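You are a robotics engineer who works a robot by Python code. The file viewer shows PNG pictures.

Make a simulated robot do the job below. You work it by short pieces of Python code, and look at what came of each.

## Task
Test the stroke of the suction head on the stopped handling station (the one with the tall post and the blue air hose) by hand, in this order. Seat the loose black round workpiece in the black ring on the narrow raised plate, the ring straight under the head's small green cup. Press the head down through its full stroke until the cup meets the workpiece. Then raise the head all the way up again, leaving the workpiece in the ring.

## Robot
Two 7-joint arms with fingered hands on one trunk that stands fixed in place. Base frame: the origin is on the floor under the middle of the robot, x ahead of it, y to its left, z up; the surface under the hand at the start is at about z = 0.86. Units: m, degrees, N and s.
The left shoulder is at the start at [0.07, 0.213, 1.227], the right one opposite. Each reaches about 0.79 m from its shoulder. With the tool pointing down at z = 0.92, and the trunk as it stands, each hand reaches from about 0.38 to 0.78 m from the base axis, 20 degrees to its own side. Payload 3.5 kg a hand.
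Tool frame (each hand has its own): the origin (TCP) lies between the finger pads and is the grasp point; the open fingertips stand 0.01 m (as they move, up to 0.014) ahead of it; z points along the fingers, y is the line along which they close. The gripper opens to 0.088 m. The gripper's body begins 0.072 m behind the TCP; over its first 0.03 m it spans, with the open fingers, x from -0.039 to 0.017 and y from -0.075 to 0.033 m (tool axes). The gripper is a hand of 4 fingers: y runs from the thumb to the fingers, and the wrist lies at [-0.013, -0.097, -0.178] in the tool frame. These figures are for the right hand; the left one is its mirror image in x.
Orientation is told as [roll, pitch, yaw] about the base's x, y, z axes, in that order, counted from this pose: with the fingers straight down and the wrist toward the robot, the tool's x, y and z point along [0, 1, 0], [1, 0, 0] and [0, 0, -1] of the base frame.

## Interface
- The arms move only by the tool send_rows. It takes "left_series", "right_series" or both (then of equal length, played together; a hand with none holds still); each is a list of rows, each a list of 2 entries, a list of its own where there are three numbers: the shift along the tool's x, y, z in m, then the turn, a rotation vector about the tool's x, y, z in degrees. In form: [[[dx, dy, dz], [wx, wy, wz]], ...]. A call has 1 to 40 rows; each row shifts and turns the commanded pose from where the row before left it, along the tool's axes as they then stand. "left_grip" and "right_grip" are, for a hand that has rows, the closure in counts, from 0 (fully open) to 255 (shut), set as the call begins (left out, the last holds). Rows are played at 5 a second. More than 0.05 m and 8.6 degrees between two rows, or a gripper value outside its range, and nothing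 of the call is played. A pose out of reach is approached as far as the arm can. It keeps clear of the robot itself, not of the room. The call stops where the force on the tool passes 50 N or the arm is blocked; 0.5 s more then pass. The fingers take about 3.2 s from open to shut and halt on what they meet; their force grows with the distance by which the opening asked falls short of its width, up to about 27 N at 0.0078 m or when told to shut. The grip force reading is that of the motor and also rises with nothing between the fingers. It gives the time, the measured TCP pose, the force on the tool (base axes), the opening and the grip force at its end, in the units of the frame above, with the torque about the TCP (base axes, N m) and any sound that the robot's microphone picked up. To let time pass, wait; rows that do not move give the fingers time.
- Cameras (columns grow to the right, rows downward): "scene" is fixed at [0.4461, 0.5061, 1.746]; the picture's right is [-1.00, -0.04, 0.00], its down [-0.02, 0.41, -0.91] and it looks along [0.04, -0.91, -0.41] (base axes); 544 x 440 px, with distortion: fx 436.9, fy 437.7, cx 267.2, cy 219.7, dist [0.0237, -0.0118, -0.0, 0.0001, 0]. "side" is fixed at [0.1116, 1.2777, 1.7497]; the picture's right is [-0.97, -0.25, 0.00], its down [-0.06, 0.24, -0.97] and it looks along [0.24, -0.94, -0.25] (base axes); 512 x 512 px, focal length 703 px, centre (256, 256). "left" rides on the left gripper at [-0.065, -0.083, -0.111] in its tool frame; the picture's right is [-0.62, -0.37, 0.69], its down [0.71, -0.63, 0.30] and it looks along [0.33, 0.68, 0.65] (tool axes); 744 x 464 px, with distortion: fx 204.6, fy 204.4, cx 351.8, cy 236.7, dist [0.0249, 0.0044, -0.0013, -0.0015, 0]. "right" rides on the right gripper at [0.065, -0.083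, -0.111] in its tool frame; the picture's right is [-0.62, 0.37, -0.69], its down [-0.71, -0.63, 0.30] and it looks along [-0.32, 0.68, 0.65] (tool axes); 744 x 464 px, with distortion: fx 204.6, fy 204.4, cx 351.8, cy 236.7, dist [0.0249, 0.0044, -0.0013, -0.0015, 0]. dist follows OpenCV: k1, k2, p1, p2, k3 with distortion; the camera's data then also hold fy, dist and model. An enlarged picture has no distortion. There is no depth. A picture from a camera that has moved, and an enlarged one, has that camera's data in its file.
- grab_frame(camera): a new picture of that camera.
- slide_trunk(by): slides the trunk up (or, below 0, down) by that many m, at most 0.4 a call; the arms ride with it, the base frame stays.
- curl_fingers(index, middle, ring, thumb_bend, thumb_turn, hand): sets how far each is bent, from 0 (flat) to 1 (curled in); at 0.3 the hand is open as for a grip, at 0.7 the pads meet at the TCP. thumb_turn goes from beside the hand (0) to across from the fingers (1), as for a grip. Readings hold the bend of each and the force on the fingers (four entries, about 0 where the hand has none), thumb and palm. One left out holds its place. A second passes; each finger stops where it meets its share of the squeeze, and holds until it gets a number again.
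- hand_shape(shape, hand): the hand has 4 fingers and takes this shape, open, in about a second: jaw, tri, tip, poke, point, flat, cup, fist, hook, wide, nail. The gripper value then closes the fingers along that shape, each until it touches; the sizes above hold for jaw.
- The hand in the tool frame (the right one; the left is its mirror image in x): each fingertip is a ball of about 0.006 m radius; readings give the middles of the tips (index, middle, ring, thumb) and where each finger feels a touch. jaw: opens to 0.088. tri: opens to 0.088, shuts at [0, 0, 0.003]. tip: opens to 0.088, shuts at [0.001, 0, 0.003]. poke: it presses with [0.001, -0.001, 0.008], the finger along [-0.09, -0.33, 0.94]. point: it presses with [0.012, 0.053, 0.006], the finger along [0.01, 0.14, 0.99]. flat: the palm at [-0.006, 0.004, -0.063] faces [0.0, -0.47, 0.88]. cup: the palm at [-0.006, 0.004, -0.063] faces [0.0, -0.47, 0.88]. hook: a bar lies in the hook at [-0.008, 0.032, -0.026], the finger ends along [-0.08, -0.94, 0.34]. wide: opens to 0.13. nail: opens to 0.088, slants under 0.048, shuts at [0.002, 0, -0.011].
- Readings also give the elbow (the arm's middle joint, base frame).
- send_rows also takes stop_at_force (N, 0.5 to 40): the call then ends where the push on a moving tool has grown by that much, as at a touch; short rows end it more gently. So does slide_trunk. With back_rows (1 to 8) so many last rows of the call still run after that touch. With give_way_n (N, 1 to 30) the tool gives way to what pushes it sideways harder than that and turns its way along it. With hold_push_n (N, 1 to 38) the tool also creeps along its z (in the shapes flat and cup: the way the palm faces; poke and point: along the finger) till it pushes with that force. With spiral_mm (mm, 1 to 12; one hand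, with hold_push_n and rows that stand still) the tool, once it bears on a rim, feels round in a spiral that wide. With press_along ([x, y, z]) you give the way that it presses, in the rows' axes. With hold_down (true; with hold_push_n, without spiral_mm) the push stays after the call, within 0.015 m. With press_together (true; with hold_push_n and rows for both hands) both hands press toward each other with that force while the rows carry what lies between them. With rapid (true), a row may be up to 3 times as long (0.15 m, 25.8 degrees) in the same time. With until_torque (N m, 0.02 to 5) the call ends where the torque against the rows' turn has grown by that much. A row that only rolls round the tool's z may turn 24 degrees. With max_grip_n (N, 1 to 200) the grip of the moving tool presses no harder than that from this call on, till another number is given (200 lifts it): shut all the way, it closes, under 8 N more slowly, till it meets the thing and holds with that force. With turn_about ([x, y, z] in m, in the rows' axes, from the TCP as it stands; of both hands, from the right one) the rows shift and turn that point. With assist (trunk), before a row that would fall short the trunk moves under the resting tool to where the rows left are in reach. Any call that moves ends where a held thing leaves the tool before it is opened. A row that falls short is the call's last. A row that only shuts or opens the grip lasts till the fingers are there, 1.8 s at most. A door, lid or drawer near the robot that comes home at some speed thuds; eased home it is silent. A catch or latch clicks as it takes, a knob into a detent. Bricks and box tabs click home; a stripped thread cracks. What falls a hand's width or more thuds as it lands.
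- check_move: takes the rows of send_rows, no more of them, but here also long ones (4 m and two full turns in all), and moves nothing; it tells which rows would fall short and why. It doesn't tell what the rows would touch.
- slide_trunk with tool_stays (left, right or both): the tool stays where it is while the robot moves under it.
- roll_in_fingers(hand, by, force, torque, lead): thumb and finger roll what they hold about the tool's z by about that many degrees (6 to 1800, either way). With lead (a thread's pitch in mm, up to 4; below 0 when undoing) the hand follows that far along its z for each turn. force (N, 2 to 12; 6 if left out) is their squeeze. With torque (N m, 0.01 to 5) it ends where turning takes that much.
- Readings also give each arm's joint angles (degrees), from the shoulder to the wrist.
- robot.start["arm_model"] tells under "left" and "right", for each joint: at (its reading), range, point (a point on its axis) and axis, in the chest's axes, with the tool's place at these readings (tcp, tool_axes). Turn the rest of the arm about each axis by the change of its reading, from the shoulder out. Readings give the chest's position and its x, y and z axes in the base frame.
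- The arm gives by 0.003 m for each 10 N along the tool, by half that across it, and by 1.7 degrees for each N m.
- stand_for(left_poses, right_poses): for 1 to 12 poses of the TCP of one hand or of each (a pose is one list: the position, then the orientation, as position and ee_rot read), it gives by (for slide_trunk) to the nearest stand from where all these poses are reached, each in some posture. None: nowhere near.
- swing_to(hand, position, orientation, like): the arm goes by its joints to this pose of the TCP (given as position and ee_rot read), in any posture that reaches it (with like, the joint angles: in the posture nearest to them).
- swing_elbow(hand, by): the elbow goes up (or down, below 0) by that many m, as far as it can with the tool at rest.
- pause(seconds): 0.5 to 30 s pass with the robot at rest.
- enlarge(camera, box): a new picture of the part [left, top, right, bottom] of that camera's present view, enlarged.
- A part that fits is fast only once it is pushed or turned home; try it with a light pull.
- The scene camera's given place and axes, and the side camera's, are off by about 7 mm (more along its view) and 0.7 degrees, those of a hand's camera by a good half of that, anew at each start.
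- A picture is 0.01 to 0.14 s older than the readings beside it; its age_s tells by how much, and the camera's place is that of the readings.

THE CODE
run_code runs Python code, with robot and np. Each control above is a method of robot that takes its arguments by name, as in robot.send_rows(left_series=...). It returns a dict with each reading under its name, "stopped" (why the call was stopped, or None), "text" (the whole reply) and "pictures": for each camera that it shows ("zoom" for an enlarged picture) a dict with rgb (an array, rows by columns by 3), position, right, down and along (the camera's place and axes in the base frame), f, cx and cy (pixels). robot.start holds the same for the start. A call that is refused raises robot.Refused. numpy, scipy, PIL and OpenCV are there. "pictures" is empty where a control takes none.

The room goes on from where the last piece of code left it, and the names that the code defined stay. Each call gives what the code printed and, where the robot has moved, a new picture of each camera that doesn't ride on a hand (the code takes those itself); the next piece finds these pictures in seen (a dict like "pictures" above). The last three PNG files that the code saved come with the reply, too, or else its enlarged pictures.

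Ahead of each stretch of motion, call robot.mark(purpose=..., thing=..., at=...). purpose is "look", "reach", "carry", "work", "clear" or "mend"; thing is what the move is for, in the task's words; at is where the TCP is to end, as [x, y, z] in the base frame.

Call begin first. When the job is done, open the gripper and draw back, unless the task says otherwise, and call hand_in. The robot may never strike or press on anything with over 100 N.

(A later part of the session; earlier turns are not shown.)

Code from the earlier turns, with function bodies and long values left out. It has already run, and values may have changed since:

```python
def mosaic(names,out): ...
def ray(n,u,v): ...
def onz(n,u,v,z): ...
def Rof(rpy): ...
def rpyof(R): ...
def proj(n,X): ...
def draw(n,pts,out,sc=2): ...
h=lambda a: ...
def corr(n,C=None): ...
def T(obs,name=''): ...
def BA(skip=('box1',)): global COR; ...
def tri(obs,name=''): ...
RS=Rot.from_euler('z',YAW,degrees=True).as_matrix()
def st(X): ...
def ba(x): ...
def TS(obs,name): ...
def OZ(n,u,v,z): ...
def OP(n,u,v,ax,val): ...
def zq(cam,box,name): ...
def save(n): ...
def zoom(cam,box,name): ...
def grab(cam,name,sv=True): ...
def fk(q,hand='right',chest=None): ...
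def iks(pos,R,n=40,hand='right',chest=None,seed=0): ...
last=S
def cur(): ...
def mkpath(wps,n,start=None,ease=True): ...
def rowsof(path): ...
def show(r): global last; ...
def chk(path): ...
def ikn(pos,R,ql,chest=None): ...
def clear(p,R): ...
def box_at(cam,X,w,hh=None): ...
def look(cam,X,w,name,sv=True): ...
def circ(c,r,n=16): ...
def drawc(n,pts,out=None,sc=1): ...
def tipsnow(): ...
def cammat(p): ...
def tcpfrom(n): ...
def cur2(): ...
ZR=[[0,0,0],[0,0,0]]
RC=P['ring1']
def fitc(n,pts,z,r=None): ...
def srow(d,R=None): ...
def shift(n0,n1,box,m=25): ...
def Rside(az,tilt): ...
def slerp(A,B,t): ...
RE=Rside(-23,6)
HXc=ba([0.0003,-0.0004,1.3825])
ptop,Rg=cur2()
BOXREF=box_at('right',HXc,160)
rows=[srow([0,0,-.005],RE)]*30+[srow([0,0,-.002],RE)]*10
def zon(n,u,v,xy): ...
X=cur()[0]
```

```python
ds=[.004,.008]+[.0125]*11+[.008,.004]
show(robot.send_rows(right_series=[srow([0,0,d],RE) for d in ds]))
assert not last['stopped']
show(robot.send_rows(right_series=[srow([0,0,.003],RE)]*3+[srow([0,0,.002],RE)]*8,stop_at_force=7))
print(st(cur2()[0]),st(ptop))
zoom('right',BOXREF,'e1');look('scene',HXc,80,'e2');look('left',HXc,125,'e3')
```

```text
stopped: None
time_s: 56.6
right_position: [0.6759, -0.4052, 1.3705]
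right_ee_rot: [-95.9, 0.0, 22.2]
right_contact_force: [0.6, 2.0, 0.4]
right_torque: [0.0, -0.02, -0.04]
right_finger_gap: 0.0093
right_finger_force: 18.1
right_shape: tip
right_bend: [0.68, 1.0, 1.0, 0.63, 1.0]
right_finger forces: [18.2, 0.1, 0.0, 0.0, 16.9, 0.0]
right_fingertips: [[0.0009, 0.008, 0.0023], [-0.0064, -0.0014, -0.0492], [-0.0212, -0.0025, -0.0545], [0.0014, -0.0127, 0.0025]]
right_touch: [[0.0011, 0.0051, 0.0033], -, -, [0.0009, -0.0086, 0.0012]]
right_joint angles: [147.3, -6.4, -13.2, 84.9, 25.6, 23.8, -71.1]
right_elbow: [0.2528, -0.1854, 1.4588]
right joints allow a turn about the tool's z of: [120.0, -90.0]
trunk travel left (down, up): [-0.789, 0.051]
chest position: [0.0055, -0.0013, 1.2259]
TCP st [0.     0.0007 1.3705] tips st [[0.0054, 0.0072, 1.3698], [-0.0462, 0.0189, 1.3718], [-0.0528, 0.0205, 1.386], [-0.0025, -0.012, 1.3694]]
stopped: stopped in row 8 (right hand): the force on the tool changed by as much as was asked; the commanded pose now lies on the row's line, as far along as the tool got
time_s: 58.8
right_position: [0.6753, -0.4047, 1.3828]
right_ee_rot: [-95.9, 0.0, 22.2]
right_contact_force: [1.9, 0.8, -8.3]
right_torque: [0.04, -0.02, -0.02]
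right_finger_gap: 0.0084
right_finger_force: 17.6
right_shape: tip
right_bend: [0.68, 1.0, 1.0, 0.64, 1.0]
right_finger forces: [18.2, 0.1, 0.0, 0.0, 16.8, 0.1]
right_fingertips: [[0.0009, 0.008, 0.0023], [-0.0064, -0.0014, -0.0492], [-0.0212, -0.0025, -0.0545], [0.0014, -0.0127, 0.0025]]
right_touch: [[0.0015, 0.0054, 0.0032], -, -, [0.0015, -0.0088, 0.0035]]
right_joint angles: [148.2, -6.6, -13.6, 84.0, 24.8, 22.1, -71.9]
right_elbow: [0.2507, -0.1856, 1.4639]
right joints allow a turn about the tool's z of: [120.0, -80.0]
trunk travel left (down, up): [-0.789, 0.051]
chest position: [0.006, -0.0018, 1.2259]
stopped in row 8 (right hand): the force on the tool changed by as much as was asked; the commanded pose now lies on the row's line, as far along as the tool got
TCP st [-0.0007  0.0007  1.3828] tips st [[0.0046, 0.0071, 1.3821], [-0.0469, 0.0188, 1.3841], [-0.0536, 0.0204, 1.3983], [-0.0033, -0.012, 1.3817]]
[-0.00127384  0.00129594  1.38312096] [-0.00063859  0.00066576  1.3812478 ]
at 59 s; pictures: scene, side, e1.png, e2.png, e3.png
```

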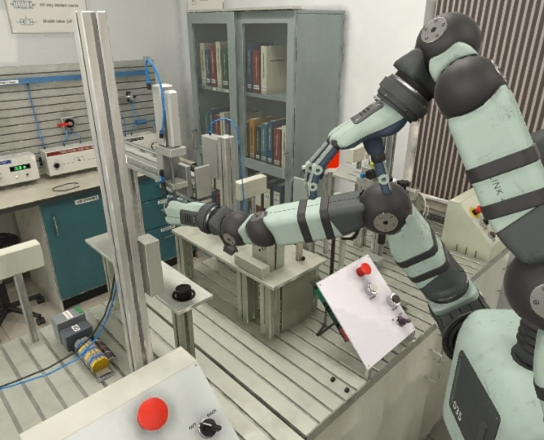

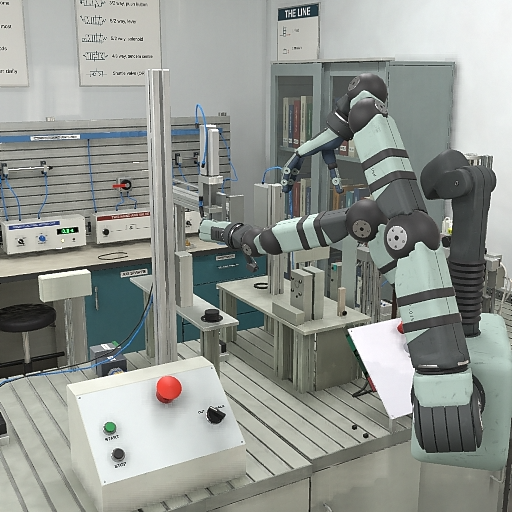

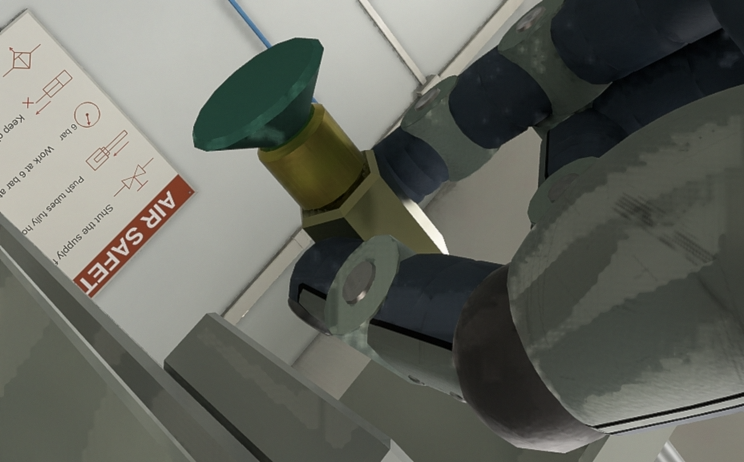

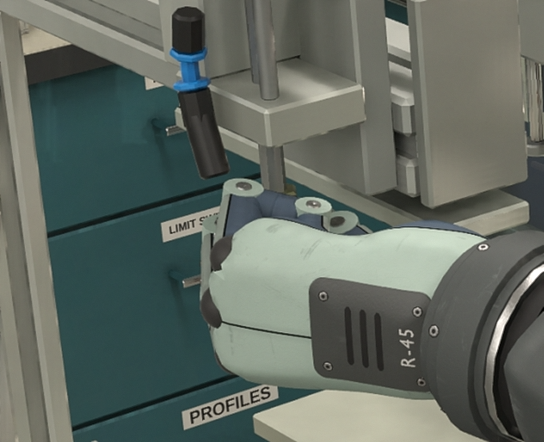

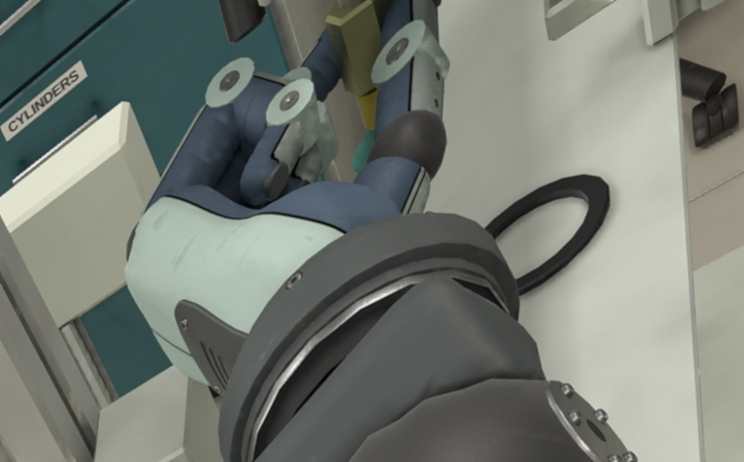

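```python
pend=cur()[0]-0.13*RE[:,2]
robot.mark(purpose='clear',thing='suction head',at=pend.tolist())
back1=[[[0.0004,0,-d],[0,0,0]] for d in(.004,.008,.012,.014,.014)]
back2=[[[0,0,-d],[0,0,0]] for d in(.014,.014,.014,.012,.010,.007,.004,.002,.001)]
c=robot.check_move(right_series=back1+back2)['text'];print(c);assert 'every' in c
show(robot.send_rows(right_series=[srow([0,0,-.0005],RE)]*2+[ZR]*2,right_grip=178))
assert last['right_finger_force']<1 and last['right_finger_gap']>0.018
show(robot.send_rows(right_series=back1))
assert not last['stopped']
show(robot.send_rows(right_series=back2,right_grip=0))
zq('side',[175,160,255,245],'b3');mosaic(['b2','b3'],'m1.png')
print('hex shift px',shift('b2','b3',[216,365,243,465]))
look('side',RC+[0,0,.01],60,'k1',False);look('scene',RC+[0,0,.01],60,'k2',False);mosaic(['k1','k2'],'m2.png')
```

```text
every row is in reach
right fingertips at the last pose, as now bent (base frame): [[0.634, -0.284, 1.366], [0.605, -0.239, 1.369], [0.602, -0.233, 1.382], [0.616, -0.291, 1.366]]
stopped: None
time_s: 61.8
right_position: [0.6758, -0.4036, 1.3822]
right_ee_rot: [-95.9, 0.0, 22.2]
right_contact_force: [0.4, -0.1, -0.1]
right_mean force: [0.02, -0.07, -0.06]
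right_torque: [-0.01, 0.0, 0.0]
right_finger_gap: 0.0282
right_finger_force: 0.0
right_shape: tip
right_bend: [0.57, 0.93, 0.95, 0.56, 1.0]
right_finger forces: [0.0, 0.1, 0.0, 0.0, 0.0, 0.0]
right_fingertips: [[-0.0001, 0.0181, 0.0025], [-0.007, -0.003, -0.0404], [-0.021, -0.0057, -0.0472], [-0.0005, -0.0195, 0.0016]]
right_joint angles: [147.9, -6.6, -13.6, 83.8, 24.9, 22.1, -71.9]
right_elbow: [0.2491, -0.1889, 1.4611]
right joints allow a turn about the tool's z of: [120.0, -90.0]
trunk travel left (down, up): [-0.789, 0.051]
chest position: [0.0034, -0.0018, 1.2253]
TCP st [-0.0012  0.0018  1.3822] tips st [[0.0082, 0.0175, 1.3826], [-0.04, 0.0151, 1.385], [-0.0486, 0.0158, 1.3982], [-0.0074, -0.0167, 1.3829]]
stopped: None
time_s: 63.4
right_position: [0.6537, -0.3553, 1.3749]
right_ee_rot: [-96.0, 0.0, 22.2]
right_contact_force: [-1.1, 1.3, -0.9]
right_torque: [0.02, 0.0, -0.02]
right_finger_gap: 0.0282
right_finger_force: 0.0
right_shape: tip
right_bend: [0.57, 0.93, 0.95, 0.56, 1.0]
right_finger forces: [0.0, 0.0, 0.1, 0.0, 0.0, 0.0]
right_fingertips: [[-0.0001, 0.0181, 0.0025], [-0.007, -0.003, -0.0404], [-0.021, -0.0057, -0.0472], [-0.0005, -0.0195, 0.0016]]
right_joint angles: [151.6, -12.7, -8.8, 91.2, 31.6, 22.1, -65.7]
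right_elbow: [0.233, -0.1513, 1.468]
right joints allow a turn about the tool's z of: [100.0, -40.0]
trunk travel left (down, up): [-0.789, 0.051]
chest position: [0.0033, -0.0014, 1.2253]
TCP st [-0.0509  0.0205  1.3749] tips st [[-0.0415, 0.0362, 1.3753], [-0.0897, 0.0338, 1.3776], [-0.0983, 0.0345, 1.3909], [-0.0571, 0.002, 1.3756]]
stopped: None
time_s: 65.7
right_position: [0.6272, -0.2852, 1.3655]
right_ee_rot: [-95.9, 0.0, 22.2]
right_contact_force: [-0.7, 0.2, 0.7]
right_torque: [0.0, 0.03, -0.03]
right_finger_gap: 0.0819
right_finger_force: 0.1
right_shape: tip
right_bend: [0.31, 0.93, 0.95, 0.3, 0.97]
right_finger forces: [0.1, 0.0, 0.1, 0.0, 0.0, 0.0]
right_fingertips: [[0.0006, 0.0496, 0.0023], [-0.007, -0.003, -0.0404], [-0.021, -0.0057, -0.0472], [-0.0005, -0.0503, 0.0016]]
right_joint angles: [155.0, -9.4, 12.7, 96.2, 52.4, 24.4, -66.2]
right_elbow: [0.2208, -0.1566, 1.4756]
right joints allow a turn about the tool's z of: [40.0, -50.0]
trunk travel left (down, up): [-0.789, 0.051]
chest position: [0.0032, -0.0014, 1.2252]
TCP st [-0.119   0.0517  1.3655] tips st [[-0.0975, 0.0964, 1.3651], [-0.1578, 0.0649, 1.3683], [-0.1665, 0.0657, 1.3815], [-0.1373, 0.0048, 1.3662]]
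[(512, 512, 3), (512, 512, 3)]
hex shift px (-0.06, 0.796)
[(512, 512, 3), (442, 544, 3)]
at 67 s; pictures: scene, side, m1.png, m2.png
```

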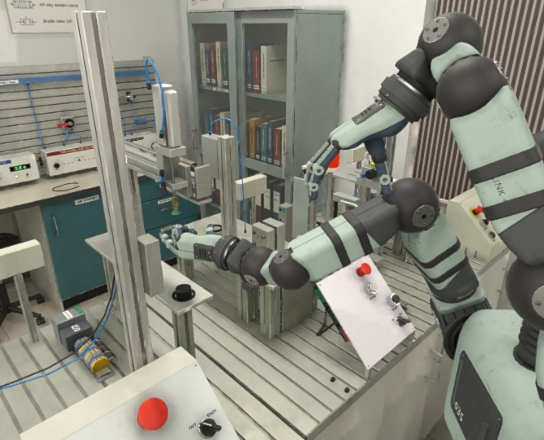

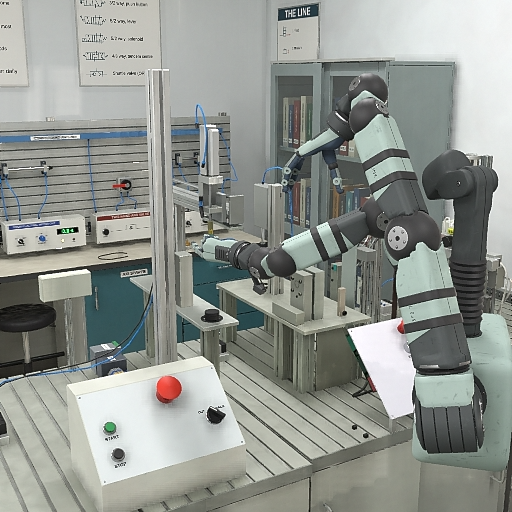

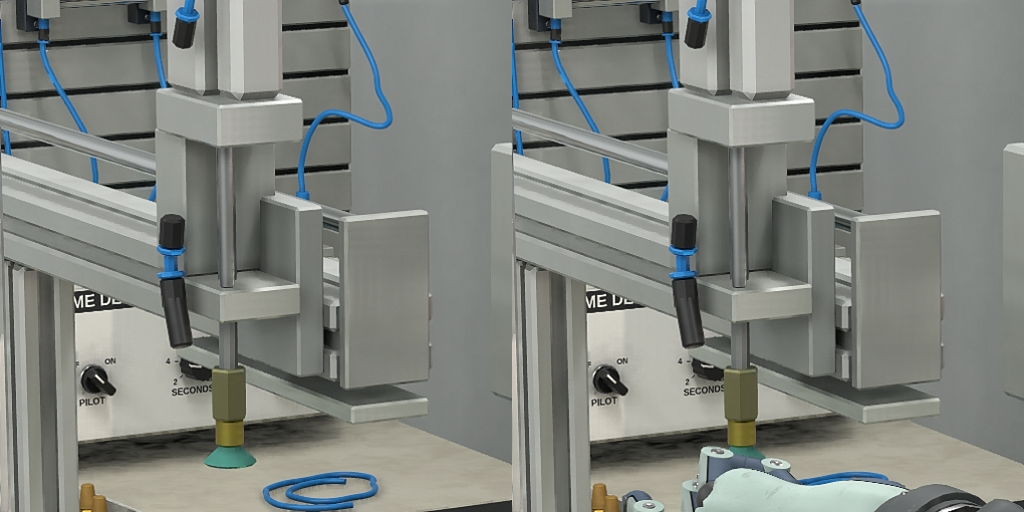

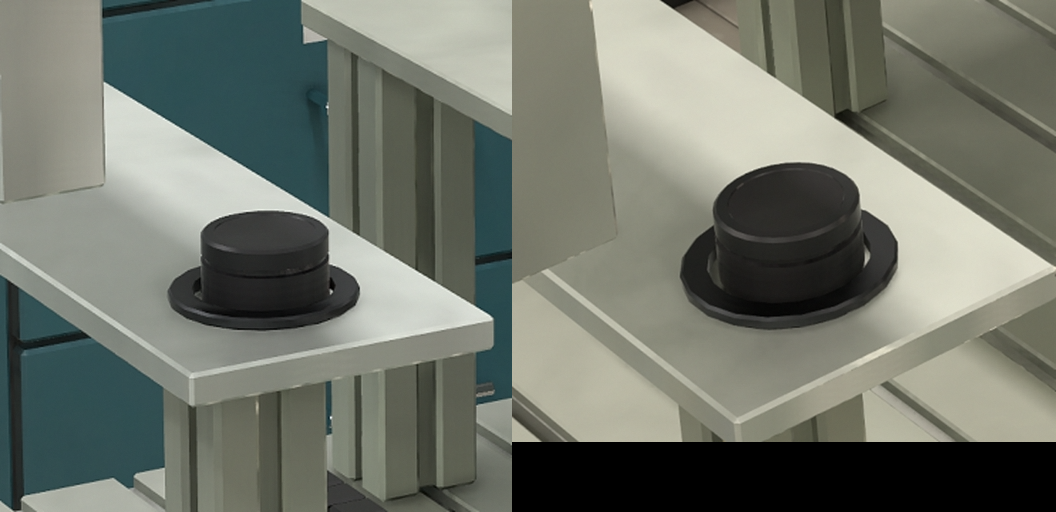

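Request:
hand_in()

```text
Handed in.
```

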